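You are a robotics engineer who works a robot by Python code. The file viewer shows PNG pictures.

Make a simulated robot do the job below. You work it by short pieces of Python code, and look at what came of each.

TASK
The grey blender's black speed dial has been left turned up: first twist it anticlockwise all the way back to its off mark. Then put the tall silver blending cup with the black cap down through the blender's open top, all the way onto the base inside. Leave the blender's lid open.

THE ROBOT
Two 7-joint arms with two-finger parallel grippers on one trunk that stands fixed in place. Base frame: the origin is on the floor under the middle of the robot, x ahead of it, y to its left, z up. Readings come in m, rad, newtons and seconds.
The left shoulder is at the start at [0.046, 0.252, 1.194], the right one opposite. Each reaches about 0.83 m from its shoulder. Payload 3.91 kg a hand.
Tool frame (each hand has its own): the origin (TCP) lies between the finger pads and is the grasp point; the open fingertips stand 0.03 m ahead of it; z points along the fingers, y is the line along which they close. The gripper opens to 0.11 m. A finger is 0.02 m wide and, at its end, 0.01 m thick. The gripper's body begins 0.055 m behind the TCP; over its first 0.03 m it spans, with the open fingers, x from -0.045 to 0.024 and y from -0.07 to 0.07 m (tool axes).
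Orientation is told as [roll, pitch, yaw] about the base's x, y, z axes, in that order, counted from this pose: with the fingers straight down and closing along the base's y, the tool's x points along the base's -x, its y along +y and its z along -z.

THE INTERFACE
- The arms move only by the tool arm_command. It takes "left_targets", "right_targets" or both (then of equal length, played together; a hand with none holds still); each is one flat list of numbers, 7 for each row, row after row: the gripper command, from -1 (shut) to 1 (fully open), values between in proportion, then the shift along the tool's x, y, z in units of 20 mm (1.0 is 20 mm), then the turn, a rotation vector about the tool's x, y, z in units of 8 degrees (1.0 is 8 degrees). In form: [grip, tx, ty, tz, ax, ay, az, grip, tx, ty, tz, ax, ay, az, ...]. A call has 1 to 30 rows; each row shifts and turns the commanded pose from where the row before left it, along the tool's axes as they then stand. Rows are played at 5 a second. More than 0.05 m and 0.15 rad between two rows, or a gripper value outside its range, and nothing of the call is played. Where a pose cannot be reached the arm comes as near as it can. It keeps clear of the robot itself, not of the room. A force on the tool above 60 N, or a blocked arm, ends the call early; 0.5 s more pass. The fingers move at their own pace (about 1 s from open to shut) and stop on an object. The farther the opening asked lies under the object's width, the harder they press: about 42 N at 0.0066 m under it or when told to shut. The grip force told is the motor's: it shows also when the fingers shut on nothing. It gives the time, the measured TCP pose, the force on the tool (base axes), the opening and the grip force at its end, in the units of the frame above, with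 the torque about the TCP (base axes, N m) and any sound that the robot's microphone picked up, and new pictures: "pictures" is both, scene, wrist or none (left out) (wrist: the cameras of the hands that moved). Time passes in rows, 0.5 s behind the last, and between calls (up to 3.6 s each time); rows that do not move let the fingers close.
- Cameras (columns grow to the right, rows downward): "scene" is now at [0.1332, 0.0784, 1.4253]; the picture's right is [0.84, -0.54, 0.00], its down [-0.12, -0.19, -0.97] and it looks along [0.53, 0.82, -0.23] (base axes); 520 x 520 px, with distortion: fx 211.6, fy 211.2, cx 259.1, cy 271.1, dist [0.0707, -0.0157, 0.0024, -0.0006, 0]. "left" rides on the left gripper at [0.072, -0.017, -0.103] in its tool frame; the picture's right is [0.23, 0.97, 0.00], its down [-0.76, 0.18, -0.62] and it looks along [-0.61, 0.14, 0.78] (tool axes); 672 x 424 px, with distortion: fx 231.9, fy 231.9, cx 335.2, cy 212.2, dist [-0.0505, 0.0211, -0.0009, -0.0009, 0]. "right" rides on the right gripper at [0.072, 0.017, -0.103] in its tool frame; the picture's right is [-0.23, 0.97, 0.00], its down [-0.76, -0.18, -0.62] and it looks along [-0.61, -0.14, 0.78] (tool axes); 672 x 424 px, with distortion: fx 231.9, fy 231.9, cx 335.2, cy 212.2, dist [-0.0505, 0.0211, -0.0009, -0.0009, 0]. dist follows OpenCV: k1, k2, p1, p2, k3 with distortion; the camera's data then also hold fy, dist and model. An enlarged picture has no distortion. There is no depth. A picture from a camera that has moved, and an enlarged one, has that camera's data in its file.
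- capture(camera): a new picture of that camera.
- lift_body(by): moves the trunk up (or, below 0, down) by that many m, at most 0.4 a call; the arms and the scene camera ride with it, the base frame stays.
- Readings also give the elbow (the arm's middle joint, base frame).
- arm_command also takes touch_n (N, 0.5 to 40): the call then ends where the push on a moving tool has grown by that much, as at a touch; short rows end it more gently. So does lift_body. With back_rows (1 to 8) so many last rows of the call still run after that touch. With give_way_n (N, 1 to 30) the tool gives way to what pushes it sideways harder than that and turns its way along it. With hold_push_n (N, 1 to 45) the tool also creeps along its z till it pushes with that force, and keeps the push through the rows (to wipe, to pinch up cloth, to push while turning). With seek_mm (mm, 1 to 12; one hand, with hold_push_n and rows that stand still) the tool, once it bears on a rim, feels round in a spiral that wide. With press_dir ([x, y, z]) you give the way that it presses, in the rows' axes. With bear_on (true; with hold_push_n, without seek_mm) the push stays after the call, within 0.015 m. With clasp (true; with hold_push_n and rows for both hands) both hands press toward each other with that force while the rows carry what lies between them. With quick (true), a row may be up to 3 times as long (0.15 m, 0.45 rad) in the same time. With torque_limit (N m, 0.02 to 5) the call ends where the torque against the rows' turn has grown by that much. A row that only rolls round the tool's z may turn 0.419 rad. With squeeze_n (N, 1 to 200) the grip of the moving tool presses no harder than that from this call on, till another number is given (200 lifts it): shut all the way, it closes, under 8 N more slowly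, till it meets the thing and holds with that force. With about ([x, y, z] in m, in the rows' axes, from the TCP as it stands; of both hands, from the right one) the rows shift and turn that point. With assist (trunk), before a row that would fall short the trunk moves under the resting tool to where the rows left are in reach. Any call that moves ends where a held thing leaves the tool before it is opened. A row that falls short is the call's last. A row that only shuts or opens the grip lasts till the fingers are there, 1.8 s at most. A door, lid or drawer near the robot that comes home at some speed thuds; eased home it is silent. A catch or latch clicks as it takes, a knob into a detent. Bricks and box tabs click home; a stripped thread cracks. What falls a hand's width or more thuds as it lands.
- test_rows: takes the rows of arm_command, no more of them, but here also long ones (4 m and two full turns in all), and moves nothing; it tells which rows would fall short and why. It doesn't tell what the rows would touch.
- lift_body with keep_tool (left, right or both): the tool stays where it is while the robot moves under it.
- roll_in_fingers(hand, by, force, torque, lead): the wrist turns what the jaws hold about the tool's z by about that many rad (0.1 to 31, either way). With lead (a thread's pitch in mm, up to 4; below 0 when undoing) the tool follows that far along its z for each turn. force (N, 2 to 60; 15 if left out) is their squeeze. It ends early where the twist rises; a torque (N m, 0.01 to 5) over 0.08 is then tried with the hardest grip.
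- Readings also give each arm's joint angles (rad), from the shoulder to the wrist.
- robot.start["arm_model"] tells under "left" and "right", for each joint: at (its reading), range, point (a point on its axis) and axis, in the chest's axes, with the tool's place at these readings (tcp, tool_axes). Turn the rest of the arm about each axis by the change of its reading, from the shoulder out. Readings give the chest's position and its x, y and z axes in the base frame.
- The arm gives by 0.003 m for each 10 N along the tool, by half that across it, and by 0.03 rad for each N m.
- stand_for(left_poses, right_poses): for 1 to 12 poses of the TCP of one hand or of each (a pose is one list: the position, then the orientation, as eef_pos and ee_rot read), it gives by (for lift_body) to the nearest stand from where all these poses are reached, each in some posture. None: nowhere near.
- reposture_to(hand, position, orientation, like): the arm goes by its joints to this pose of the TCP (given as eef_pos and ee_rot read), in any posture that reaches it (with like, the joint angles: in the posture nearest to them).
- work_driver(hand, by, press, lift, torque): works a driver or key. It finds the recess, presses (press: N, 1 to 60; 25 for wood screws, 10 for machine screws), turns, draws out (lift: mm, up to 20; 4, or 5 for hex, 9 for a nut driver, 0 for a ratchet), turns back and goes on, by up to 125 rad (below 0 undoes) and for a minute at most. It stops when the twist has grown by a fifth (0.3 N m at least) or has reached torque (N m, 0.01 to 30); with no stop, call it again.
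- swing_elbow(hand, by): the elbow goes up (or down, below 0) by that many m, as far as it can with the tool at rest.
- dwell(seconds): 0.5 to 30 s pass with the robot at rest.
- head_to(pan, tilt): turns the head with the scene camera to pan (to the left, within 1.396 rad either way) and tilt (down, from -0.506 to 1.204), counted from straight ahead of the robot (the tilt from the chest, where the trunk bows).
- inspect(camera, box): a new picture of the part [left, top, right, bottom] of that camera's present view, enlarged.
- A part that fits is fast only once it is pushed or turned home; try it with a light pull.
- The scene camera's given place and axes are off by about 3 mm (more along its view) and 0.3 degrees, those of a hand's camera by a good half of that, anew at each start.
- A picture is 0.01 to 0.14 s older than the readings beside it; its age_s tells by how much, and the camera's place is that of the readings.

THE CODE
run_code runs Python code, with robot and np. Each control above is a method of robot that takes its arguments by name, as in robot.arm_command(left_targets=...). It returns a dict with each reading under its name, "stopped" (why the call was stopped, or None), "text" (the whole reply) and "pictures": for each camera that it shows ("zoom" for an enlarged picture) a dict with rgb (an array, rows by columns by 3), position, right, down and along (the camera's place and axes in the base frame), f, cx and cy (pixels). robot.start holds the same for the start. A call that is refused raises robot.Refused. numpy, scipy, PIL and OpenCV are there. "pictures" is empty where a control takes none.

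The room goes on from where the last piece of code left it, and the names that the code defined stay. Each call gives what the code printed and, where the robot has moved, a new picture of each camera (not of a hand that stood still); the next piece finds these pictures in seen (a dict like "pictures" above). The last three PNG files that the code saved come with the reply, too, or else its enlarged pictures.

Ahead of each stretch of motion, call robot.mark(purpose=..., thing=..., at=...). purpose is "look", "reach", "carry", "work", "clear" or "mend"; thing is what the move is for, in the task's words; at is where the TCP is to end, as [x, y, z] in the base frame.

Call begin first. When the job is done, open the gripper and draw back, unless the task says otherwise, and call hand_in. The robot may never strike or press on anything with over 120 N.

Request:
begin()

```text
The code runs in /workdir/runs/start0.
time_s: 0.0
left_eef_pos: [0.4837, 0.2519, 1.3152]
left_ee_rot: [0.001, 0.0, -0.001]
left_wrist_force: [-1.3, -0.3, 0.8]
left_wrist_torque: [0.02, -0.01, -0.01]
left_finger_gap: 0.1096
left_gripper_force: 0.1
left_joint angles: [2.59, 0.646, -1.651, 1.353, -1.1, 1.99, -2.354]
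left_elbow: [0.2708, 0.4286, 1.3673]
right_eef_pos: [0.4636, -0.1398, 1.3239]
right_ee_rot: [0.001, 0.001, 0.0]
right_wrist_force: [-1.2, -0.8, -0.3]
right_wrist_torque: [-0.01, 0.01, -0.01]
right_finger_gap: 0.1102
right_gripper_force: 0.1
right_joint angles: [2.506, 0.429, -1.456, 1.349, -1.093, 2.011, -2.082]
right_elbow: [0.3067, -0.3621, 1.3727]
trunk travel left (down, up): [-0.452, 0.062]
chest position: [0.0277, 0.0008, 1.2016]
chest axes: [[0.9378, 0.0, -0.3471], [0.0, 1.0, 0.0], [0.3471, 0.0, 0.9378]]
head pan, tilt: [0.998, 0.229]
at 0 s; pictures: scene, right, left
```

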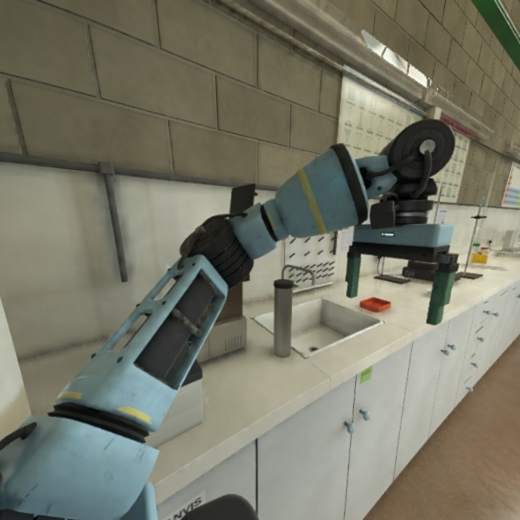

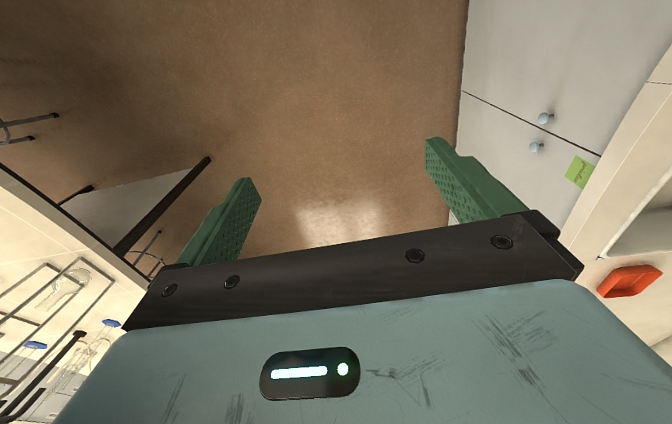

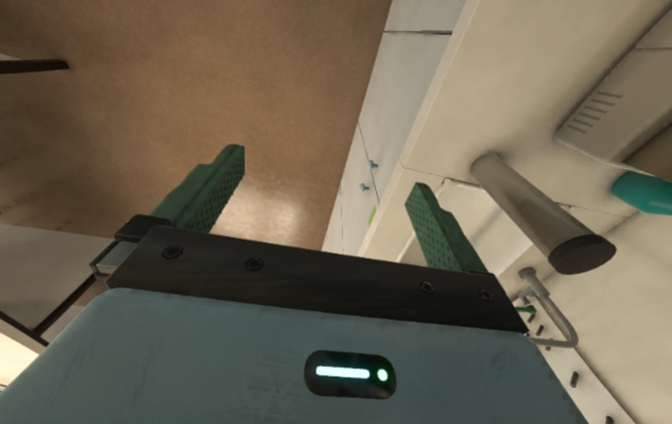

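```python
import json
s=robot.start
for k,v in s.items():
    if k not in('pictures','text'): print(k,v)
for k,p in s['pictures'].items():
    print(k,{a:(b if a!='rgb' else b.shape) for a,b in p.items()})
r=robot.inspect(camera='scene',box=[130,170,330,400])
print(r['text'])
r=robot.inspect(camera='left',box=[440,0,672,290])
```

```text
stopped None
time_s 0.0
left_eef_pos [0.4837, 0.2519, 1.3152]
left_ee_rot [0.001, 0.0, -0.001]
left_wrist_force [-1.3, -0.3, 0.8]
left_wrist_torque [0.02, -0.01, -0.01]
left_finger_gap 0.1096
left_gripper_force 0.1
left_joint angles [2.59, 0.646, -1.651, 1.353, -1.1, 1.99, -2.354]
left_elbow [0.2708, 0.4286, 1.3673]
right_eef_pos [0.4636, -0.1398, 1.3239]
right_ee_rot [0.001, 0.001, 0.0]
right_wrist_force [-1.2, -0.8, -0.3]
right_wrist_torque [-0.01, 0.01, -0.01]
right_finger_gap 0.1102
right_gripper_force 0.1
right_joint angles [2.506, 0.429, -1.456, 1.349, -1.093, 2.011, -2.082]
right_elbow [0.3067, -0.3621, 1.3727]
trunk travel left (down, up) [-0.452, 0.062]
chest position [0.0277, 0.0008, 1.2016]
chest axes [[0.9378, 0.0, -0.3471], [0.0, 1.0, 0.0], [0.3471, 0.0, 0.9378]]
head pan, tilt [0.998, 0.229]
arm_model {'left': {'at': [2.59094, 0.64507, -1.65108, 1.35298, -1.09886, 1.98933, -2.35358], 'range': [[-1.15192, 2.96706], [-0.40143, 2.56563], [-2.56563, 2.56563], [0.03491, 2.51327], [-2.86234, 2.86234], [-2.00713, 2.00713], [-3.00197, 3.00197]], 'point': [[0.02, 0.182, 0.0], [0.02, 0.252, 0.0], [0.0617, 0.312, 0.068], [0.1706, 0.4282, 0.2407], [0.2259, 0.3873, 0.317], [0.3227, 0.2521, 0.4434], [0.3418, 0.2521, 0.3918]], 'axis': [[0.0, -1.0, 0.0], [-0.8522, 0.0, 0.5233], [-0.4181, -0.6013, -0.6809], [0.8241, 0.0641, -0.5627], [-0.4634, 0.6476, -0.6049], [0.6647, 0.7054, 0.246], [-0.3471, 0.0, 0.9378]], 'slides': [False, False, False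, False, False, False, False], 'tcp': [0.3887, 0.2521, 0.2652], 'tool_axes': [[-0.9378, -0.0002, -0.3471], [-0.0002, 1.0, -0.0001], [0.3471, 0.0, -0.9378]]}, 'right': {'at': [2.50699, 0.429, -1.4556, 1.34862, -1.0931, 2.00992, -2.08183], 'range': [[-1.15192, 2.96706], [-0.40143, 2.56563], [-2.56563, 2.56563], [0.03491, 2.51327], [-2.86234, 2.86234], [-2.00713, 2.00713], [-3.00197, 3.00197]], 'point': [[0.02, -0.182, 0.0], [0.02, -0.252, 0.0], [0.0738, -0.2935, 0.0731], [0.204, -0.3633, 0.2557], [0.2451, -0.3039, 0.3288], [0.301, -0.1389, 0.4442], [0.32, -0.139, 0.3926]], 'axis': [[0.0, -1.0, 0.0], [0.8053, 0.0, -0.5929], [0.5392, -0.416, 0.7323], [-0.8283, -0.1045, 0.5505], [0.2675, 0.7895, 0.5524], [-0.818, 0.489, -0.3028], [0.3471, 0.0, -0.9378]], 'slides': [False, False, False, False, False, False, False], 'tcp': [0.3669, -0.139, 0.266], 'tool_axes': [[-0.9378, 0.0, -0.3471], [0.0, 1.0, 0.0], [0.3471, 0.0, -0.9378]]}}
scene {'position': array([0.1332, 0.0784, 1.4253]), 'right': array([ 0.8404, -0.542 ,  0.    ]), 'down': array([-0.123 , -0.1908, -0.9739]), 'along': array([ 0.5278,  0.8185, -0.227 ]), 'f': 211.6, 'cx': 259.1, 'cy': 271.1, 'fy': 211.2, 'dist': array([ 0.0707, -0.0157,  0.0024, -0.0006,  0.    ]), 'model': 'radial', 'age_s': 0.016, 'rgb': (520, 520, 3)}
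right {'position': array([ 0.3912, -0.1225,  1.4263]), 'right': array([ 2.252e-01,  9.743e-01, -2.000e-04]), 'down': array([ 0.7621, -0.176 ,  0.623 ]), 'along': array([ 0.607 , -0.1405, -0.7821]), 'f': 231.9, 'cx': 335.2, 'cy': 212.2, 'fy': 231.9, 'dist': array([-0.0505,  0.0211, -0.0009, -0.0009,  0.    ]), 'model': 'radial', 'age_s': 0.018, 'rgb': (424, 672, 3)}
left {'position': array([0.4118, 0.2347, 1.4181]), 'right': array([-2.276e-01,  9.737e-01, -1.000e-04]), 'down': array([0.7616, 0.1781, 0.6231]), 'along': array([ 0.6067,  0.1417, -0.7822]), 'f': 231.9, 'cx': 335.2, 'cy': 212.2, 'fy': 231.9, 'dist': array([-0.0505,  0.0211, -0.0009, -0.0009,  0.    ]), 'model': 'radial', 'age_s': 0.047, 'rgb': (424, 672, 3)}
2.30 times; it has an f, cx and cy of its own
at 0 s; pictures: 002_zoom.png, 003_zoom.png
```

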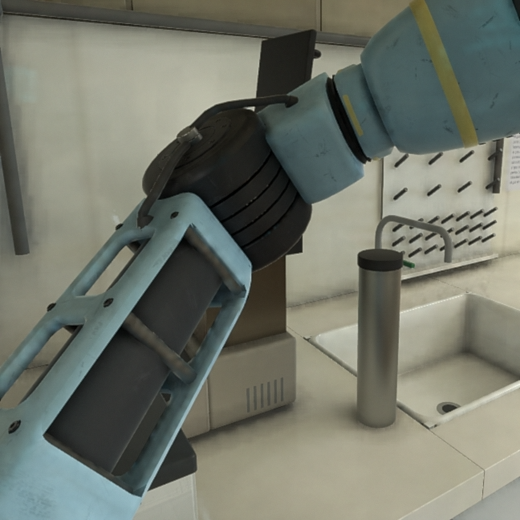

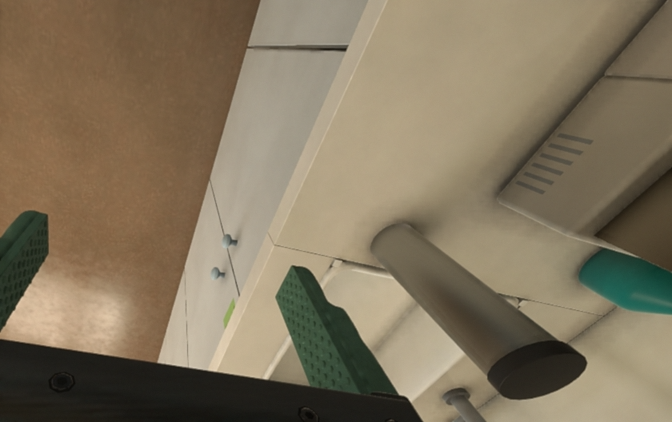

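```python
import cv2
from PIL import Image
from scipy.spatial.transform import Rotation as Rot
def ray(p,u,v):
    fx=p['f'];fy=p.get('fy',fx) or fx
    d=p.get('dist')
    if d is not None and np.any(d):
        K=np.array([[fx,0,p['cx']],[0,fy,p['cy']],[0,0,1]])
        x,y=cv2.undistortPointsIter(np.array([[[u,v]]],float),K,np.array(d,float),None,None,(3,100,1e-9))[0,0]
    else: x=(u-p['cx'])/fx;y=(v-p['cy'])/fy
    r=np.array(p['along'])+x*np.array(p['right'])+y*np.array(p['down'])
    return np.array(p['position'],float),r/np.linalg.norm(r)
def proj(p,P):
    P=np.atleast_2d(np.array(P,float))-np.array(p['position'])
    c=np.stack([P@p['right'],P@p['down'],P@p['along']],1)
    fx=p['f'];fy=p.get('fy',fx) or fx
    K=np.array([[fx,0,p['cx']],[0,fy,p['cy']],[0,0,1]])
    d=p.get('dist'); d=np.zeros(5) if d is None else np.array(d,float)
    return cv2.projectPoints(c,np.zeros(3),np.zeros(3),K,d)[0][:,0]
def tri(*rays):
    A=np.zeros((3,3));b=np.zeros(3)
    for o,d in rays:
        M=np.eye(3)-np.outer(d,d);A+=M;b+=M@o
    P=np.linalg.solve(A,b)
    return P,[float(np.linalg.norm(np.cross(P-o,d))) for o,d in rays]
def onz(r,z):
    o,d=r;return o+d*(z-o[2])/d[2]
np.set_printoptions(precision=4,suppress=True)
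S0=robot.start['pictures']
print(tri(ray(S0['scene'],283.5,283),ray(S0['left'],583,254)))
print(tri(ray(S0['scene'],282.5,352),ray(S0['left'],487,168)))
print(tri(ray(S0['scene'],330,378),ray(S0['left'],405,167)))
print(tri(ray(S0['scene'],246,347),ray(S0['left'],556,137)))
import os;print(os.listdir('.'))
```

```text
(array([0.5486, 0.5792, 1.2355]), [0.0005078783729442562, 0.0005078783729443039])
(array([0.5609, 0.5961, 0.9817]), [0.004114395538962641, 0.004114395538962765])
(array([0.602 , 0.4276, 0.9778]), [0.0029314369049165587, 0.0029314369049167786])
(array([0.4693, 0.6906, 0.9808]), [0.0025633009756650185, 0.0025633009756647505])
['now.json', '.link', '.new', '.mark', '.shown', 'printed.txt', 'pics']
at 0 s; pictures: none, as the robot has not moved
```

```python
r=robot.inspect(camera='scene',box=[170,270,270,380])
r=robot.inspect(camera='scene',box=[110,330,240,460])
r=robot.inspect(camera='scene',box=[170,170,280,280])
```

```text
at 0 s; pictures: 004_zoom.png, 005_zoom.png, 006_zoom.png
```

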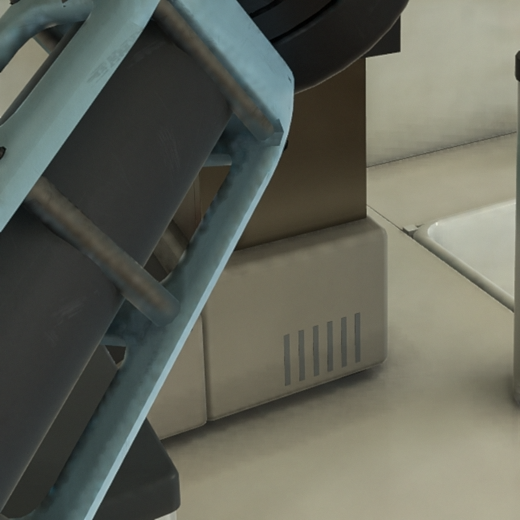

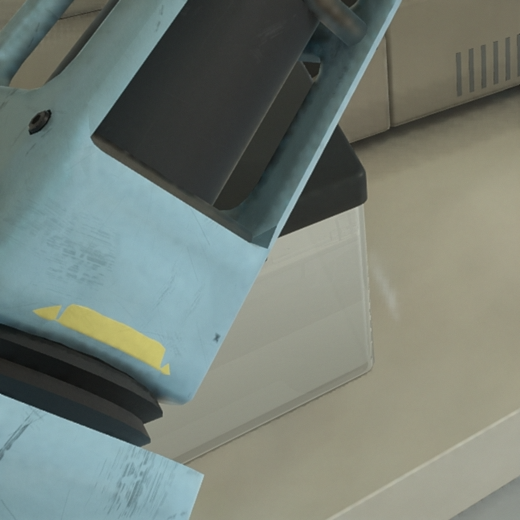

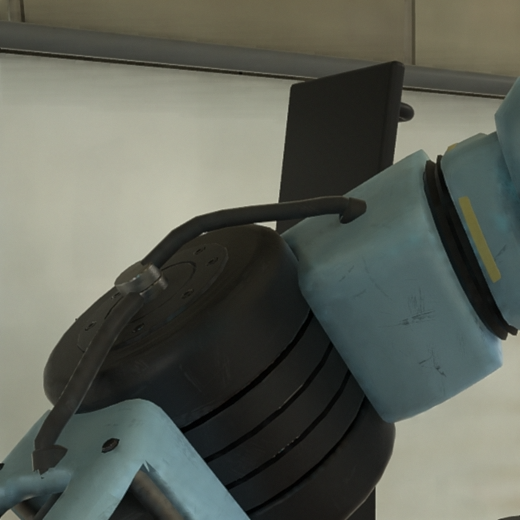

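```python
robot.mark(purpose='look',thing="blender's speed dial",at=robot.start['left_eef_pos'])
r=robot.head_to(pan=1.39,tilt=0.35)
print(r['text'])
S1=r['pictures']
```

```text
time_s: 1.3
left_eef_pos: [0.4837, 0.2518, 1.3152]
left_ee_rot: [0.001, 0.0, -0.001]
left_wrist_force: [-0.5, 0.5, -0.3]
left_wrist_torque: [0.0, 0.0, 0.0]
left_finger_gap: 0.1096
left_gripper_force: 0.0
left_joint angles: [2.59, 0.646, -1.651, 1.353, -1.1, 1.99, -2.354]
left_elbow: [0.2708, 0.4286, 1.3673]
right_eef_pos: [0.4636, -0.1397, 1.3239]
right_ee_rot: [0.001, 0.001, 0.0]
right_wrist_force: [-0.2, 0.7, -0.1]
right_wrist_torque: [-0.03, -0.02, -0.03]
right_finger_gap: 0.1102
right_gripper_force: 0.1
right_joint angles: [2.506, 0.429, -1.456, 1.349, -1.093, 2.011, -2.082]
right_elbow: [0.3067, -0.3621, 1.3727]
trunk travel left (down, up): [-0.452, 0.062]
chest position: [0.0277, 0.0008, 1.2016]
chest axes: [[0.9378, 0.0, -0.3471], [0.0, 1.0, 0.0], [0.3471, 0.0, 0.9378]]
head pan, tilt: [1.388, 0.351]
at 1 s; pictures: scene
```

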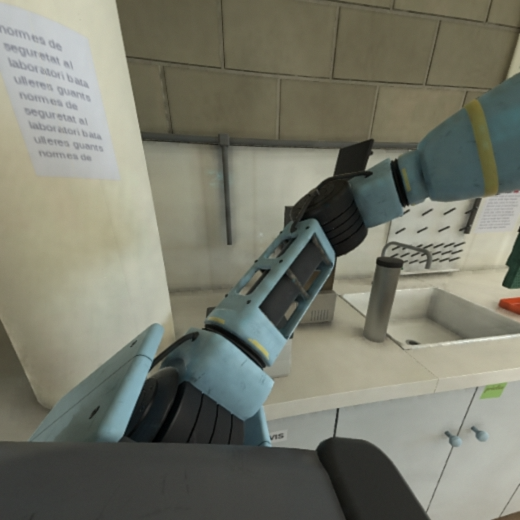

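```python
p=S1['scene'];print({a:b for a,b in p.items() if a!='rgb'})
for n,uv in dict(pillar1=(175,338),pillar2=(45,407),wall=(200,291),cont=(291,374),cont2=(275,379),edge=(350,395),cup=(375,338),blc=(332,324)).items():
    print(n,onz(ray(p,*uv),0.978))
p=S0['scene']
for n,uv in dict(c1=(203,422),c2=(157,446),pil=(32,412),bl=(246,347),bl2=(210,359),bl3=(201,362)).items():
    print(n,onz(ray(p,*uv),0.978))
print(tri(ray(S0['scene'],255,183),ray(S1['scene'],374,139)))
print(tri(ray(S0['scene'],232,188),ray(S1['scene'],339,150)))
r=robot.inspect(camera='scene',box=[200,190,360,390])
```

```text
{'position': array([0.0995, 0.0916, 1.4139]), 'right': array([ 0.9833, -0.1819,  0.    ]), 'down': array([-0.0626, -0.3384, -0.9389]), 'along': array([ 0.1708,  0.9233, -0.3441]), 'f': 211.6, 'cx': 259.1, 'cy': 271.1, 'fy': 211.2, 'dist': array([ 0.0707, -0.0157,  0.0024, -0.0006,  0.    ]), 'model': 'radial', 'age_s': 0.015}
pillar1 [-0.0597  0.7015  0.978 ]
pillar2 [-0.2838  0.5205  0.978 ]
wall [-0.0093  1.0427  0.978 ]
cont [0.2571 0.4957 0.978 ]
cont2 [0.2131 0.4881 0.978 ]
edge [0.3704 0.418  0.978 ]
cup [0.5655 0.5885 0.978 ]
blc [0.4703 0.6804 0.978 ]
c1 [0.2472 0.4903 0.978 ]
c2 [0.154 0.492 0.978]
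pil [-0.0765  0.748   0.978 ]
bl [0.471  0.6903 0.978 ]
bl2 [0.3378 0.6968 0.978 ]
bl3 [0.3083 0.6984 0.978 ]
(array([0.4619, 0.6083, 1.5271]), [0.0008742647113197254, 0.0008742647113195219])
(array([0.4999, 0.8292, 1.5434]), [0.0012944086809372416, 0.0012944086809372336])
at 1 s; pictures: 009_zoom.png
```

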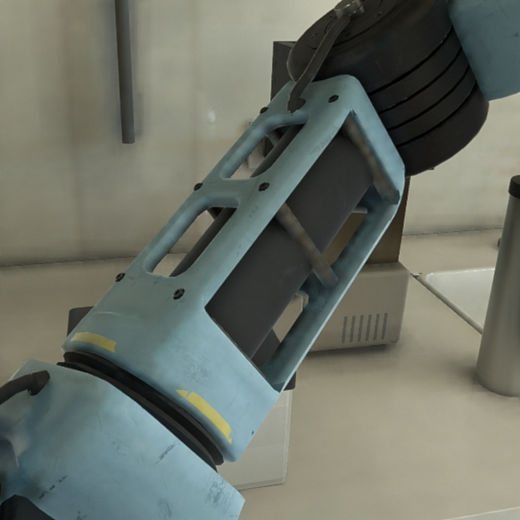

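```python
from scipy.optimize import least_squares
AM=robot.start['arm_model']
R0=np.array([[-1,0,0],[0,1,0],[0,0,-1.]])
def rpy2R(r): return Rot.from_euler('xyz',r).as_matrix()@R0
def R2rpy(R): return Rot.from_matrix(R@R0.T).as_euler('xyz')
state=dict(r) if 'left_eef_pos' in r else dict(robot.start)
def chest(st): return np.array(st['chest position']),np.array(st['chest axes']).T
def fk(q,st=None,hand='left'):
    st=st or state
    m=AM[hand];cp,cR=chest(st)
    R=np.eye(3);t=np.zeros(3);pts=[];axs=[]
    for i in range(7):
        p=np.array(m['point'][i]);a=np.array(m['axis'][i]);a=a/np.linalg.norm(a)
        pts.append(cp+cR@(R@p+t));axs.append(cR@R@a)
        Ri=Rot.from_rotvec(a*(q[i]-m['at'][i])).as_matrix()
        t=R@(p-Ri@p)+t;R=R@Ri
    return cp+cR@(R@np.array(m['tcp'])+t),cR@R@np.array(m['tool_axes']).T,np.array(pts),np.array(axs)
q0=np.array(robot.start['left_joint angles'])
P,R,pts,axs=fk(q0);print(P,R,pts,axs,sep='\n')
LIM=np.array(AM['left']['range'])
def ik(P,R,qi,st=None,elbow=None,w=0.02,margin=0.03):
    def f(q):
        p,r,pts,_=fk(q,st)
        e=[(p-P),0.3*Rot.from_matrix(r@R.T).as_rotvec()]
        e.append(w*(pts[3]-elbow) if elbow is not None else 0.002*(q-qi))
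        return np.concatenate(e)
    s=least_squares(f,np.clip(qi,LIM[:,0]+margin+1e-3,LIM[:,1]-margin-1e-3),bounds=(LIM[:,0]+margin,LIM[:,1]-margin))
    return s.x,np.linalg.norm(s.fun[:6])
def frame(z,xh):
    z=np.array(z,float);z/=np.linalg.norm(z);x=np.array(xh,float);x=x-z*(x@z);x/=np.linalg.norm(x)
    return np.stack([x,np.cross(z,x),z],1)
def pose(st=None,hand='left'):
    st=st or state
    return np.array(st[hand+'_eef_pos']),rpy2R(st[hand+'_ee_rot'])
def rows_from(poses,grips,P,R):
    out=[]
    for (p,r),g in zip(poses,grips):
        out+= [float(g)]+list(R.T@(p-P)/0.02)+list(Rot.from_matrix(R.T@r).as_rotvec()/np.radians(8))
        P,R=p,r
    return [float(x) for x in out]
def line(P,R,P1,R1,step=0.03,astep=0.12,n=None):
    rv=Rot.from_matrix(R.T@R1).as_rotvec()
    n=n or int(max(1,np.ceil(np.linalg.norm(P1-P)/step),np.ceil(np.linalg.norm(rv)/astep)))
    return [(P+(P1-P)*k/n,R@Rot.from_rotvec(rv*k/n).as_matrix()) for k in range(1,n+1)]
P,R=pose()
for P1,R1 in [(np.array([0.46,0.33,1.15]),frame([0.35,0.7,-0.55],[0,0,1])),(np.array([0.46,0.30,1.12]),frame([0.6,0.35,-0.7],[-1,0,0])),(np.array([0.46,0.33,1.18]),frame([0.3,0.75,-0.55],[-1,0,0]))]:
    L=line(P,R,P1,R1)
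    t=robot.test_rows(left_targets=rows_from(L,[1]*len(L),P,R));print(len(L),t)
    q=q0
    for p_,r_ in L: q,e=ik(p_,r_,q,margin=0.0)
    print(q,e,fk(q)[2][[3,5]])
```

```text
[0.4844 0.2535 1.315 ]
[[-0.9999 -0.0009 -0.0006]
 [-0.0009  1.      0.0006]
 [ 0.0006  0.0006 -0.9999]]
[[0.0465 0.1828 1.1947]
 [0.0465 0.2528 1.1947]
 [0.1092 0.3129 1.2439]
 [0.2713 0.4293 1.3678]
 [0.3497 0.3884 1.4201]
 [0.4845 0.2534 1.505 ]
 [0.4845 0.2534 1.45  ]]
[[ 0.     -1.      0.    ]
 [-0.6168  0.      0.7871]
 [-0.6285 -0.602  -0.4925]
 [ 0.5768  0.064  -0.8143]
 [-0.6453  0.6469 -0.4062]
 [ 0.708   0.7062 -0.    ]
 [ 0.0006 -0.0006  1.    ]]
19 {'stopped': None, 'text': 'left hand would fall short: row 7, 8, 9, 10, 11, 12, 13, 14, 15, 16, 17, 18, 19 (row 7: joint 6, 7 at its end (1 is at the shoulder); short by 0.004 m and 0.052 rad; another posture of the arm reaches the last pose; with assist the robot looks for a place from which the rows are in reach)', 'left hand would fall short': 'row 7, 8, 9, 10, 11, 12, 13, 14, 15, 16, 17, 18, 19 (row 7: joint 6, 7 at its end (1 is at the shoulder); short by 0.004 m and 0.052 rad; another posture of the arm reaches the last pose; with assist the robot looks for a place from which the rows are in reach)', 'pictures': {}}
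[ 2.7977  0.19   -2.5656  2.4995 -1.7852  1.5973 -3.002 ] 0.15337927913536503 [[0.2778 0.2996 1.4311]
 [0.2812 0.1453 1.1639]]
7 {'stopped': None, 'text': 'every row is in reach', 'every row is in reach': '', 'pictures': {}}
[ 2.4275  1.0001 -1.9125  2.3445 -2.0755  1.653  -2.0037] 6.1630114062813574e-06 [[0.2297 0.5176 1.2839]
 [0.3444 0.2326 1.2549]]
9 {'stopped': None, 'text': 'every row is in reach', 'every row is in reach': '', 'pictures': {}}
[ 2.6229  0.7123 -2.1011  2.0917 -1.8226  2.0071 -2.1861] 2.7374121581658364e-06 [[0.2622 0.4507 1.3557]
 [0.4016 0.1842 1.2869]]
at 1 s; pictures: scene
```

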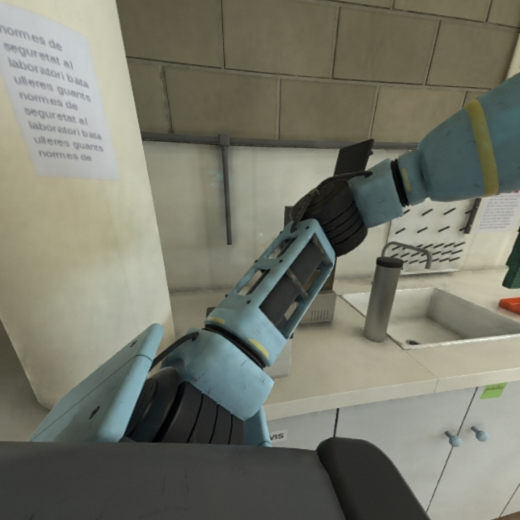

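```python
rng=np.random.default_rng(0)
def sd_box(P,lo,hi):
    lo=np.array(lo);hi=np.array(hi);d=np.maximum(lo-P,P-hi)
    return np.linalg.norm(np.maximum(d,0),axis=1)+np.minimum(d.max(1),0)
def sd_cyl(P,c,r,z0,z1):
    d=np.stack([np.linalg.norm(P[:,:2]-c,axis=1)-r,np.maximum(z0-P[:,2],P[:,2]-z1)],1)
    return np.linalg.norm(np.maximum(d,0),axis=1)+np.minimum(d.max(1),0)
OBS=dict(pillar=lambda P:sd_cyl(P,[-0.18,0.613],0.14,0,3),counter=lambda P:sd_box(P,[-1,0.42,0],[3,1.1,0.978]),
 box=lambda P:sd_box(P,[0.12,0.49,0.9],[0.255,0.62,1.11]),blender=lambda P:sd_box(P,[0.30,0.69,0.9],[0.47,0.9,1.36]),
 lid=lambda P:sd_box(P,[0.44,0.69,1.3],[0.53,0.9,1.56]),cup=lambda P:sd_cyl(P,[0.555,0.588],0.033,0.9,1.237))
def spheres(q,st=None):
    p,R,pts,_=fk(q,st);S=[]
    for t in np.linspace(0.2,1,5): S.append(list(pts[1]+(pts[3]-pts[1])*t)+[0.055])
    for t in np.linspace(0.2,1,5): S.append(list(pts[3]+(pts[5]-pts[3])*t)+[0.055])
    for l,r_ in [((0,0,-0.13),0.045),((-0.01,0.04,-0.08),0.04),((-0.01,-0.04,-0.08),0.04),((0.072,-0.017,-0.11),0.035)]:
        S.append(list(p+R@np.array(l))+[r_])
    return np.array(S)
def clear(q,st=None):
    S=spheres(q,st);c={k:float((f(S[:,:3])-S[:,3]).min()) for k,f in OBS.items()}
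    k=min(c,key=c.get);return round(c[k],3),k
def postures(P,R,st=None,n=24,tries=4,margin=0.03):
    _,_,pts,_=fk(q0,st);sh=pts[1];L1=np.linalg.norm(pts[3]-sh);L2=np.linalg.norm(pts[5]-pts[3])
    W=P-0.19*R[:,2];d=np.linalg.norm(W-sh);u=(W-sh)/d
    if d>L1+L2: return []
    a=(L1**2-L2**2+d*d)/(2*d);rr=np.sqrt(L1**2-a*a)
    e1=np.array([0,0,1.])-u*u[2];e1/=np.linalg.norm(e1);e2=np.cross(u,e1);out=[]
    for ang in np.arange(n)*360/n:
        E=sh+a*u+rr*(np.cos(np.radians(ang))*e1+np.sin(np.radians(ang))*e2);got=[]
        for _ in range(tries):
            q,e=ik(P,R,rng.uniform(LIM[:,0],LIM[:,1]),st,elbow=E,w=0.5,margin=margin)
            if e<2e-3 and np.linalg.norm(fk(q,st)[2][3]-E)<0.01 and not any(np.abs(q-g).max()<0.2 for g in got): got.append(q);out.append((ang,q,E))
    return out
import time;t=time.time()
for nm,P1,R1 in [('A',np.array([0.22,0.79,1.05]),frame([1,0,0],[0,0,1])),('B',np.array([0.24,0.79,1.1]),frame([0.1,0,-1],[-1,0,0]))]:
    print(nm)
    for ang,q,E in postures(P1,R1,n=12,tries=6): print(ang,q.round(2),E.round(2),clear(q))
print(time.time()-t)
```

```text
A
30.0 [-0.43  1.93 -1.27  1.24  1.98  1.9  -2.42] [0.12 0.57 1.25] (0.017, 'counter')
150.0 [ 0.72  0.75  1.79  1.24  1.15 -1.91  1.89] [0.12 0.5  0.98] (-0.054, 'box')
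210.0 [-0.06  0.73  1.43  1.24  2.01 -1.3   1.88] [-0.04  0.5   0.98] (-0.049, 'counter')
210.0 [-0.06  0.73  1.43  1.24 -1.13  1.29 -1.26] [-0.04  0.5   0.98] (-0.049, 'counter')
240.0 [ 2.69  2.35 -1.87  1.24  2.52 -1.05  1.67] [-0.1   0.51  1.04] (-0.08, 'pillar')
240.0 [ 2.69  2.35 -1.87  1.24 -0.62  1.05 -1.48] [-0.1   0.51  1.04] (-0.08, 'pillar')
240.0 [-0.45  0.8   1.27  1.24  2.52 -1.05  1.67] [-0.1   0.51  1.04] (-0.08, 'pillar')
270.0 [-0.86  0.9   1.14  1.24 -0.01  0.96 -1.83] [-0.12  0.53  1.12] (-0.102, 'pillar')
300.0 [ 1.82  2.11 -2.06  1.24  0.6   1.05 -2.18] [-0.1   0.55  1.2 ] (-0.096, 'pillar')
330.0 [ 1.24  1.98 -1.98  1.24 -2.03 -1.29  0.74] [-0.04  0.57  1.25] (-0.052, 'pillar')
330.0 [ 1.24  1.98 -1.98  1.24  1.11  1.29 -2.4 ] [-0.04  0.57  1.25] (-0.052, 'pillar')
B
0.0 [ 0.01  2.33 -1.11  1.13  0.11  1.12  1.84] [0.13 0.51 1.39] (0.018, 'blender')
30.0 [-0.34  2.43 -1.32  1.13  0.66  1.23  1.55] [0.2  0.49 1.37] (0.018, 'blender')
30.0 [-0.34  2.43 -1.32  1.13 -2.48 -1.23 -1.59] [0.2  0.49 1.37] (0.018, 'blender')
60.0 [2.46 0.68 1.6  1.13 1.14 1.45 1.37] [0.25 0.48 1.32] (0.014, 'blender')
60.0 [-0.68  2.47 -1.55  1.13  1.14  1.45  1.37] [0.25 0.48 1.32] (0.014, 'blender')
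90.0 [-1.03  2.44 -1.78  1.13  1.58  1.74  1.3 ] [0.28 0.49 1.24] (0.005, 'blender')
90.0 [ 2.11  0.7   1.36  1.13 -1.57 -1.74 -1.84] [0.28 0.49 1.24] (0.005, 'blender')
240.0 [ 2.57  1.76 -1.67  1.13 -1.86  1.92  2.47] [0.02 0.59 1.17] (0.009, 'pillar')
240.0 [ 2.57  1.76 -1.67  1.13  1.28 -1.92 -0.68] [0.02 0.59 1.17] (0.009, 'pillar')
270.0 [ 1.37  1.84 -0.95  1.13 -1.42  1.63  2.49] [-0.    0.58  1.24] (-0.012, 'pillar')
300.0 [ 0.77  2.02 -0.84  1.13  2.17 -1.36 -0.76] [0.01 0.56 1.32] (0.006, 'pillar')
330.0 [ 0.37  2.19 -0.93  1.13  2.68 -1.17 -0.99] [0.06 0.54 1.37] (0.018, 'blender')
4.383838891983032
at 1 s; pictures: none, as the robot has not moved
```

```python
def jpath(qa,qb,st=None,n=12):
    pa=fk(qa,st)[0];pb=fk(qb,st)[0];u=(pb-pa)/np.linalg.norm(pb-pa)
    for t in np.linspace(0,1,n+1):
        q=qa+(qb-qa)*t;p,R,pts,_=fk(q,st)
        print(round(t,2),p.round(2),R[:,2].round(2),'E',pts[3].round(2),'W',pts[5].round(2),'off',round(np.linalg.norm(np.cross(p-pa,u)),2),clear(q,st))
P1=np.array([0.16,0.64,1.38]);R1=frame([0.15,0.35,-0.92],[-0.7,-0.7,0])
for ang,q,E in postures(P1,R1,n=18,tries=14): print(ang,q.round(2),E.round(2),clear(q),np.abs(q-q0).max().round(2))
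```

```text
60.0 [ 2.8   0.08  1.06  1.6  -2.2  -1.56 -1.24] [0.25 0.3  1.46] (0.118, 'pillar') 3.55
60.0 [2.8  0.08 1.06 1.6  0.95 1.56 1.9 ] [0.25 0.3  1.46] (0.118, 'pillar') 4.25
80.0 [2.61 0.22 0.83 1.6  1.17 1.78 1.77] [0.28 0.35 1.41] (0.118, 'pillar') 4.13
80.0 [ 2.61  0.22  0.83  1.6  -1.97 -1.78 -1.37] [0.28 0.35 1.41] (0.118, 'pillar') 3.77
260.0 [ 1.2   2.32 -0.27  1.6  -1.3   1.94 -2.75] [-0.1   0.5   1.36] (-0.058, 'pillar') 1.67
260.0 [ 1.2   2.32 -0.27  1.6   1.84 -1.94  0.39] [-0.1   0.5   1.36] (-0.058, 'pillar') 3.93
280.0 [ 1.09  2.54 -0.44  1.6   2.04 -1.71  0.3 ] [-0.11  0.45  1.41] (-0.021, 'pillar') 3.7
280.0 [ 1.09  2.54 -0.44  1.6  -1.1   1.71 -2.84] [-0.11  0.45  1.41] (-0.021, 'pillar') 1.89
at 1 s; pictures: none, as the robot has not moved
```

```python
for xh in ([0,0,1],[-1,0,0.3]):
  P1=np.array([0.2,0.58,1.36]);R1=frame([0.0,0.85,-0.5],xh);print(xh)
  for ang,q,E in postures(P1,R1,n=18,tries=12): print(ang,q.round(2),E.round(2),clear(q),np.abs(q-q0).max().round(2))
```

```text
[0, 0, 1]
100.0 [ 2.23 -0.26  0.81  2.2  -1.74 -1.14  2.47] [0.35 0.19 1.31] (0.156, 'blender') 4.82
100.0 [ 2.23 -0.26  0.81  2.2   1.4   1.14 -0.67] [0.35 0.19 1.31] (0.156, 'blender') 2.5
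120.0 [ 2.03 -0.03  0.61  2.2   1.55  1.46 -0.7 ] [0.37 0.26 1.26] (0.156, 'blender') 2.65
140.0 [ 1.88  0.23  0.44  2.2   1.69  1.78 -0.69] [0.37 0.34 1.21] (0.143, 'box') 2.79
280.0 [ 1.12  2.31 -0.17  2.2  -1.79  1.98  1.58] [-0.08  0.5   1.37] (-0.049, 'pillar') 3.93
280.0 [ 1.12  2.31 -0.17  2.2   1.36 -1.98 -1.56] [-0.08  0.5   1.37] (-0.049, 'pillar') 3.97
[-1, 0, 0.3]
100.0 [ 2.23 -0.26  0.81  2.2  -1.74 -1.14 -2.5 ] [0.35 0.19 1.31] (0.153, 'blender') 3.13
100.0 [ 2.23 -0.26  0.81  2.2   1.4   1.14  0.64] [0.35 0.19 1.31] (0.153, 'blender') 3.0
120.0 [ 2.03 -0.03  0.61  2.2   1.55  1.46  0.61] [0.37 0.26 1.26] (0.153, 'blender') 2.97
120.0 [ 2.03 -0.03  0.61  2.2  -1.59 -1.46 -2.53] [0.37 0.26 1.26] (0.153, 'blender') 3.45
140.0 [ 1.88  0.23  0.44  2.2  -1.45 -1.78 -2.51] [0.37 0.34 1.21] (0.143, 'box') 3.77
140.0 [1.88 0.23 0.44 2.2  1.69 1.78 0.63] [0.37 0.34 1.21] (0.143, 'box') 2.98
280.0 [ 1.12  2.31 -0.17  2.2   1.36 -1.98 -0.25] [-0.08  0.5   1.37] (-0.049, 'pillar') 3.97
at 1 s; pictures: none, as the robot has not moved
```

```python
for qb in ([2.03,-0.03,0.61,2.2,1.55,1.46,-0.7],[2.03,-0.03,0.61,2.2,1.55,1.46,0.61],[2.03,-0.03,0.61,2.2,-1.59,-1.46,-2.53]):
    print(qb);jpath(q0,np.array(qb),n=10)
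```

```text
[2.03, -0.03, 0.61, 2.2, 1.55, 1.46, -0.7]
0.0 [0.48 0.25 1.31] [-0.  0. -1.] E [0.27 0.43 1.37] W [0.48 0.25 1.51] off 0.0 (0.172, 'box')
0.1 [0.42 0.16 1.35] [-0.12 -0.22 -0.97] E [0.29 0.41 1.37] W [0.44 0.2  1.53] off 0.12 (0.177, 'box')
0.2 [0.33 0.1  1.38] [-0.33 -0.34 -0.88] E [0.3  0.39 1.36] W [0.39 0.16 1.55] off 0.23 (0.182, 'box')
0.3 [0.23 0.09 1.43] [-0.56 -0.32 -0.76] E [0.31 0.37 1.36] W [0.34 0.15 1.57] off 0.31 (0.186, 'box')
0.4 [0.15 0.13 1.46] [-0.75 -0.17 -0.64] E [0.32 0.36 1.35] W [0.29 0.16 1.58] off 0.36 (0.19, 'box')
0.5 [0.09 0.2  1.49] [-0.84  0.07 -0.54] E [0.33 0.34 1.34] W [0.25 0.18 1.59] off 0.37 (0.193, 'box')
0.6 [0.06 0.29 1.5 ] [-0.81  0.34 -0.48] E [0.35 0.32 1.33] W [0.22 0.22 1.59] off 0.33 (0.195, 'box')
0.7 [0.07 0.38 1.49] [-0.67  0.58 -0.46] E [0.35 0.31 1.31] W [0.2  0.27 1.58] off 0.26 (0.196, 'box')
0.8 [0.1  0.47 1.46] [-0.46  0.75 -0.47] E [0.36 0.29 1.29] W [0.19 0.33 1.55] off 0.18 (0.179, 'pillar')
0.9 [0.15 0.54 1.41] [-0.23  0.84 -0.49] E [0.37 0.28 1.28] W [0.19 0.38 1.51] off 0.09 (0.165, 'pillar')
1.0 [0.2  0.58 1.36] [-0.    0.86 -0.51] E [0.38 0.26 1.25] W [0.2  0.42 1.45] off 0.0 (0.155, 'blender')
[2.03, -0.03, 0.61, 2.2, 1.55, 1.46, 0.61]
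0.0 [0.48 0.25 1.31] [-0.  0. -1.] E [0.27 0.43 1.37] W [0.48 0.25 1.51] off 0.0 (0.172, 'box')
0.1 [0.42 0.16 1.35] [-0.12 -0.22 -0.97] E [0.29 0.41 1.37] W [0.44 0.2  1.53] off 0.12 (0.177, 'box')
0.2 [0.33 0.1  1.38] [-0.33 -0.34 -0.88] E [0.3  0.39 1.36] W [0.39 0.16 1.55] off 0.23 (0.182, 'box')
0.3 [0.23 0.09 1.43] [-0.56 -0.32 -0.76] E [0.31 0.37 1.36] W [0.34 0.15 1.57] off 0.31 (0.186, 'box')
0.4 [0.15 0.13 1.46] [-0.75 -0.17 -0.64] E [0.32 0.36 1.35] W [0.29 0.16 1.58] off 0.36 (0.19, 'box')
0.5 [0.09 0.2  1.49] [-0.84  0.07 -0.54] E [0.33 0.34 1.34] W [0.25 0.18 1.59] off 0.37 (0.193, 'box')
0.6 [0.06 0.29 1.5 ] [-0.81  0.34 -0.48] E [0.35 0.32 1.33] W [0.22 0.22 1.59] off 0.33 (0.195, 'box')
0.7 [0.07 0.38 1.49] [-0.67  0.58 -0.46] E [0.35 0.31 1.31] W [0.2  0.27 1.58] off 0.26 (0.196, 'box')
0.8 [0.1  0.47 1.46] [-0.46  0.75 -0.47] E [0.36 0.29 1.29] W [0.19 0.33 1.55] off 0.18 (0.186, 'pillar')
0.9 [0.15 0.54 1.41] [-0.23  0.84 -0.49] E [0.37 0.28 1.28] W [0.19 0.38 1.51] off 0.09 (0.159, 'pillar')
1.0 [0.2  0.58 1.36] [-0.    0.86 -0.51] E [0.38 0.26 1.25] W [0.2  0.42 1.45] off 0.0 (0.152, 'blender')
[2.03, -0.03, 0.61, 2.2, -1.59, -1.46, -2.53]
0.0 [0.48 0.25 1.31] [-0.  0. -1.] E [0.27 0.43 1.37] W [0.48 0.25 1.51] off 0.0 (0.172, 'box')
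0.1 [0.5  0.14 1.36] [ 0.28 -0.32 -0.9 ] E [0.29 0.41 1.37] W [0.44 0.2  1.53] off 0.08 (0.177, 'box')
0.2 [0.47 0.04 1.43] [ 0.38 -0.68 -0.63] E [0.3  0.39 1.36] W [0.39 0.16 1.55] off 0.21 (0.182, 'box')
0.3 [ 0.39 -0.03  1.53] [ 0.27 -0.94 -0.22] E [0.31 0.37 1.36] W [0.34 0.15 1.57] off 0.34 (0.186, 'box')
0.4 [ 0.29 -0.03  1.63] [ 0.01 -0.97  0.24] E [0.32 0.36 1.35] W [0.29 0.16 1.58] off 0.46 (0.19, 'box')
0.5 [0.19 0.05 1.71] [-0.29 -0.73  0.62] E [0.33 0.34 1.34] W [0.25 0.18 1.59] off 0.53 (0.193, 'box')
0.6 [0.12 0.17 1.75] [-0.51 -0.26  0.82] E [0.35 0.32 1.33] W [0.22 0.22 1.59] off 0.52 (0.195, 'box')
0.7 [0.09 0.33 1.72] [-0.57  0.29  0.77] E [0.35 0.31 1.31] W [0.2  0.27 1.58] off 0.45 (0.196, 'box')
0.8 [0.1  0.47 1.64] [-0.46  0.76  0.46] E [0.36 0.29 1.29] W [0.19 0.33 1.55] off 0.31 (0.184, 'pillar')
0.9 [0.15 0.56 1.51] [-0.24  0.97 -0.01] E [0.37 0.28 1.28] W [0.19 0.38 1.51] off 0.15 (0.158, 'pillar')
1.0 [0.2  0.58 1.36] [-0.    0.86 -0.51] E [0.38 0.26 1.25] W [0.2  0.42 1.45] off 0.0 (0.152, 'blender')
at 1 s; pictures: none, as the robot has not moved
```

```python
for qb in ([1.85,0.2,0.0,1.75,1.2,1.7,-0.4],[1.8,0.2,0.15,1.85,1.45,1.8,-0.3],[1.85,0.15,0.25,1.9,1.55,1.75,-0.35]):
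    print(qb);jpath(q0,np.array(qb),n=8);print(fk(qb)[1])
```

```text
[1.85, 0.2, 0.0, 1.75, 1.2, 1.7, -0.4]
0.0 [0.48 0.25 1.31] [-0.  0. -1.] E [0.27 0.43 1.37] W [0.48 0.25 1.51] off 0.0 (0.172, 'box')
0.12 [0.43 0.17 1.33] [-0.19 -0.24 -0.95] E [0.29 0.41 1.36] W [0.47 0.21 1.51] off 0.1 (0.174, 'box')
0.25 [0.36 0.12 1.37] [-0.44 -0.37 -0.82] E [0.31 0.4  1.34] W [0.44 0.19 1.52] off 0.19 (0.174, 'box')
0.38 [0.29 0.11 1.41] [-0.7  -0.35 -0.62] E [0.33 0.38 1.32] W [0.42 0.17 1.53] off 0.25 (0.173, 'box')
0.5 [0.23 0.14 1.46] [-0.89 -0.2  -0.41] E [0.34 0.37 1.3 ] W [0.4  0.18 1.54] off 0.27 (0.17, 'box')
0.62 [0.2  0.21 1.5 ] [-0.97  0.06 -0.23] E [0.35 0.36 1.28] W [0.38 0.2  1.54] off 0.25 (0.167, 'box')
0.75 [0.2  0.3  1.52] [-0.93  0.36 -0.11] E [0.36 0.34 1.26] W [0.37 0.23 1.54] off 0.19 (0.162, 'box')
0.88 [0.23 0.39 1.51] [-0.76  0.64 -0.09] E [0.37 0.33 1.23] W [0.37 0.27 1.53] off 0.1 (0.159, 'box')
1.0 [0.27 0.47 1.48] [-0.52  0.84 -0.15] E [0.37 0.32 1.2 ] W [0.37 0.31 1.51] off 0.0 (0.157, 'box')
[[ 0.1708  0.8365 -0.5206]
 [ 0.2769  0.4664  0.8401]
 [ 0.9455 -0.2876 -0.152 ]]
[1.8, 0.2, 0.15, 1.85, 1.45, 1.8, -0.3]
0.0 [0.48 0.25 1.31] [-0.  0. -1.] E [0.27 0.43 1.37] W [0.48 0.25 1.51] off 0.0 (0.172, 'box')
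0.12 [0.42 0.16 1.33] [-0.22 -0.24 -0.95] E [0.29 0.41 1.36] W [0.46 0.21 1.51] off 0.11 (0.173, 'box')
0.25 [0.34 0.12 1.37] [-0.5  -0.34 -0.8 ] E [0.31 0.4  1.34] W [0.43 0.19 1.53] off 0.2 (0.173, 'box')
0.38 [0.26 0.13 1.42] [-0.75 -0.27 -0.6 ] E [0.33 0.38 1.32] W [0.41 0.18 1.54] off 0.27 (0.17, 'box')
0.5 [0.21 0.18 1.47] [-0.92 -0.05 -0.4 ] E [0.34 0.37 1.3 ] W [0.38 0.19 1.54] off 0.29 (0.167, 'box')
0.62 [0.19 0.26 1.5 ] [-0.93  0.25 -0.26] E [0.35 0.36 1.27] W [0.36 0.21 1.55] off 0.27 (0.161, 'box')
0.75 [0.2  0.36 1.5 ] [-0.81  0.55 -0.21] E [0.36 0.35 1.25] W [0.35 0.25 1.54] off 0.2 (0.155, 'box')
0.88 [0.24 0.45 1.47] [-0.57  0.78 -0.25] E [0.37 0.33 1.22] W [0.35 0.3  1.52] off 0.11 (0.151, 'box')
1.0 [0.29 0.53 1.42] [-0.28  0.89 -0.36] E [0.37 0.32 1.18] W [0.35 0.36 1.49] off 0.0 (0.148, 'box')
[[ 0.0381  0.9595 -0.2789]
 [ 0.3852  0.2435  0.8901]
 [ 0.922  -0.1413 -0.3603]]
[1.85, 0.15, 0.25, 1.9, 1.55, 1.75, -0.35]
0.0 [0.48 0.25 1.31] [-0.  0. -1.] E [0.27 0.43 1.37] W [0.48 0.25 1.51] off 0.0 (0.172, 'box')
0.12 [0.42 0.16 1.34] [-0.21 -0.25 -0.94] E [0.29 0.41 1.36] W [0.46 0.21 1.52] off 0.12 (0.174, 'box')
0.25 [0.33 0.11 1.38] [-0.5  -0.34 -0.8 ] E [0.31 0.39 1.34] W [0.42 0.18 1.53] off 0.22 (0.176, 'box')
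0.38 [0.24 0.13 1.44] [-0.76 -0.25 -0.6 ] E [0.33 0.38 1.33] W [0.39 0.17 1.55] off 0.29 (0.176, 'box')
0.5 [0.18 0.19 1.48] [-0.91  0.   -0.41] E [0.34 0.36 1.31] W [0.36 0.19 1.56] off 0.32 (0.174, 'box')
0.62 [0.16 0.28 1.51] [-0.9   0.33 -0.29] E [0.35 0.35 1.28] W [0.33 0.22 1.56] off 0.28 (0.172, 'box')
0.75 [0.18 0.38 1.51] [-0.73  0.63 -0.25] E [0.36 0.34 1.26] W [0.32 0.26 1.56] off 0.21 (0.168, 'box')
0.88 [0.23 0.48 1.48] [-0.45  0.84 -0.31] E [0.37 0.32 1.23] W [0.32 0.32 1.53] off 0.11 (0.164, 'box')
1.0 [0.29 0.54 1.42] [-0.13  0.91 -0.4 ] E [0.38 0.31 1.2 ] W [0.32 0.37 1.5 ] off 0.0 (0.163, 'box')
[[ 0.0292  0.9912 -0.129 ]
 [ 0.4113  0.1057  0.9053]
 [ 0.911  -0.0794 -0.4046]]
at 1 s; pictures: none, as the robot has not moved
```

```python
def occl(q,target,st=None,cam=None):
    cam=S1['scene']['position'] if cam is None else cam
    S=spheres(q,st);u=np.array(target)-cam;L=np.linalg.norm(u);u/=L
    t=np.clip((S[:,:3]-cam)@u,0,L)
    return round(float((np.linalg.norm(S[:,:3]-cam-t[:,None]*u,axis=1)-S[:,3]).min()),3)
for qb in ([1.9,0.25,0.1,1.3,-1.5,-1.2,-2.3],[1.75,0.25,0.1,1.3,-1.4,-1.5,-2.3],[1.8,0.2,0.35,1.5,-1.45,-1.6,-2.4],[1.7,0.3,-0.2,1.1,-1.5,-1.0,-2.3]):
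    print(qb,[occl(qb,t) for t in ([0.22,0.79,1.03],[0.3,0.7,1.0],[0.38,0.79,1.35])]);jpath(q0,np.array(qb),n=8);print(fk(qb)[1])
```

```text
[1.9, 0.25, 0.1, 1.3, -1.5, -1.2, -2.3] [0.042, 0.009, 0.136]
0.0 [0.48 0.25 1.31] [-0.  0. -1.] E [0.27 0.43 1.37] W [0.48 0.25 1.51] off 0.0 (0.172, 'box')
0.12 [0.53 0.16 1.36] [ 0.3  -0.39 -0.87] E [0.29 0.42 1.36] W [0.47 0.23 1.52] off 0.1 (0.173, 'box')
0.25 [0.54 0.08 1.45] [ 0.45 -0.73 -0.5 ] E [0.3  0.4  1.35] W [0.46 0.22 1.54] off 0.22 (0.174, 'box')
0.38 [0.53 0.05 1.56] [ 0.45 -0.89  0.01] E [0.32 0.39 1.33] W [0.45 0.22 1.56] off 0.32 (0.172, 'box')
0.5 [0.51 0.09 1.67] [ 0.35 -0.77  0.54] E [0.33 0.38 1.31] W [0.44 0.24 1.57] off 0.38 (0.169, 'box')
0.62 [0.48 0.2  1.74] [ 0.22 -0.37  0.9 ] E [0.34 0.37 1.29] W [0.44 0.27 1.57] off 0.38 (0.165, 'box')
0.75 [0.47 0.34 1.74] [0.11 0.17 0.98] E [0.36 0.36 1.27] W [0.45 0.3  1.56] off 0.3 (0.159, 'box')
0.88 [0.46 0.48 1.68] [0.02 0.68 0.73] E [0.36 0.35 1.24] W [0.46 0.35 1.54] off 0.16 (0.153, 'box')
1.0 [0.46 0.58 1.55] [-0.08  0.97  0.24] E [0.37 0.34 1.22] W [0.48 0.39 1.5 ] off 0.0 (0.145, 'lid')
[[-0.502   0.8615 -0.0755]
 [-0.2441 -0.0573  0.968 ]
 [ 0.8297  0.5044  0.2391]]
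[1.75, 0.25, 0.1, 1.3, -1.4, -1.5, -2.3] [0.057, 0.025, 0.156]
0.0 [0.48 0.25 1.31] [-0.  0. -1.] E [0.27 0.43 1.37] W [0.48 0.25 1.51] off 0.0 (0.172, 'box')
0.12 [0.53 0.15 1.35] [ 0.3  -0.42 -0.86] E [0.29 0.42 1.35] W [0.48 0.23 1.52] off 0.09 (0.172, 'box')
0.25 [0.55 0.07 1.44] [ 0.44 -0.78 -0.45] E [0.31 0.4  1.34] W [0.47 0.22 1.53] off 0.19 (0.17, 'box')
0.38 [0.55 0.05 1.55] [ 0.44 -0.89  0.1 ] E [0.33 0.39 1.31] W [0.47 0.22 1.53] off 0.3 (0.165, 'box')
0.5 [0.54 0.11 1.66] [ 0.36 -0.68  0.63] E [0.34 0.38 1.29] W [0.47 0.24 1.54] off 0.37 (0.158, 'box')
0.62 [0.53 0.23 1.71] [ 0.28 -0.2   0.94] E [0.35 0.37 1.26] W [0.47 0.27 1.53] off 0.38 (0.15, 'box')
0.75 [0.52 0.38 1.68] [0.19 0.39 0.9 ] E [0.36 0.36 1.23] W [0.49 0.3  1.51] off 0.31 (0.142, 'box')
0.88 [0.52 0.51 1.58] [0.09 0.85 0.52] E [0.37 0.35 1.2 ] W [0.5  0.35 1.48] off 0.17 (0.136, 'box')
1.0 [0.5  0.58 1.42] [-0.08  0.99 -0.06] E [0.37 0.34 1.17] W [0.52 0.39 1.43] off 0.0 (0.132, 'box')
[[-0.4088  0.9092 -0.0781]
 [ 0.0255  0.0969  0.9949]
 [ 0.9122  0.4048 -0.0627]]
[1.8, 0.2, 0.35, 1.5, -1.45, -1.6, -2.4] [0.055, 0.023, 0.077]
0.0 [0.48 0.25 1.31] [-0.  0. -1.] E [0.27 0.43 1.37] W [0.48 0.25 1.51] off 0.0 (0.172, 'box')
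0.12 [0.52 0.14 1.37] [ 0.31 -0.44 -0.84] E [0.29 0.41 1.36] W [0.46 0.22 1.53] off 0.08 (0.173, 'box')
0.25 [0.52 0.05 1.47] [ 0.42 -0.82 -0.39] E [0.31 0.4  1.34] W [0.44 0.21 1.54] off 0.19 (0.173, 'box')
0.38 [0.49 0.04 1.6 ] [ 0.35 -0.91  0.21] E [0.33 0.39 1.32] W [0.42 0.21 1.56] off 0.32 (0.171, 'box')
0.5 [0.45 0.12 1.71] [ 0.19 -0.64  0.74] E [0.34 0.37 1.3 ] W [0.41 0.24 1.57] off 0.42 (0.167, 'box')
0.62 [0.42 0.26 1.76] [ 0.06 -0.07  1.  ] E [0.35 0.36 1.28] W [0.41 0.28 1.57] off 0.43 (0.16, 'box')
0.75 [0.41 0.43 1.71] [-0.01  0.55  0.83] E [0.36 0.35 1.25] W [0.41 0.33 1.55] off 0.35 (0.153, 'box')
0.88 [0.41 0.56 1.57] [-0.05  0.95  0.3 ] E [0.37 0.34 1.22] W [0.42 0.38 1.52] off 0.19 (0.147, 'box')
1.0 [0.42 0.62 1.39] [-0.11  0.92 -0.36] E [0.37 0.33 1.18] W [0.44 0.44 1.46] off 0.0 (0.097, 'lid')
[[-0.5815  0.8056 -0.1133]
 [ 0.2356  0.3001  0.9244]
 [ 0.7786  0.5108 -0.3642]]
[1.7, 0.3, -0.2, 1.1, -1.5, -1.0, -2.3] [0.061, 0.029, 0.163]
0.0 [0.48 0.25 1.31] [-0.  0. -1.] E [0.27 0.43 1.37] W [0.48 0.25 1.51] off 0.0 (0.172, 'box')
0.12 [0.54 0.17 1.34] [ 0.26 -0.35 -0.9 ] E [0.29 0.42 1.35] W [0.49 0.24 1.51] off 0.1 (0.171, 'box')
0.25 [0.58 0.11 1.39] [ 0.43 -0.67 -0.61] E [0.31 0.41 1.33] W [0.5  0.23 1.51] off 0.19 (0.166, 'box')
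0.38 [0.61 0.08 1.47] [ 0.52 -0.83 -0.18] E [0.33 0.39 1.31] W [0.51 0.23 1.5 ] off 0.26 (0.159, 'box')
0.5 [0.62 0.1  1.54] [ 0.55 -0.78  0.29] E [0.34 0.38 1.28] W [0.52 0.24 1.49] off 0.31 (0.149, 'box')
0.62 [0.64 0.17 1.6 ] [ 0.54 -0.51  0.67] E [0.35 0.37 1.25] W [0.54 0.26 1.47] off 0.3 (0.14, 'box')
0.75 [0.65 0.27 1.61] [ 0.49 -0.08  0.87] E [0.36 0.36 1.22] W [0.55 0.29 1.45] off 0.25 (0.132, 'box')
0.88 [0.65 0.39 1.57] [0.39 0.4  0.83] E [0.36 0.35 1.19] W [0.57 0.31 1.41] off 0.14 (0.125, 'box')
1.0 [0.63 0.49 1.47] [0.2  0.79 0.58] E [0.36 0.35 1.15] W [0.59 0.35 1.36] off 0.0 (0.122, 'box')
[[-0.0942  0.9745  0.2035]
 [-0.5754 -0.2201  0.7877]
 [ 0.8124 -0.0429  0.5814]]
at 1 s; pictures: none, as the robot has not moved
```

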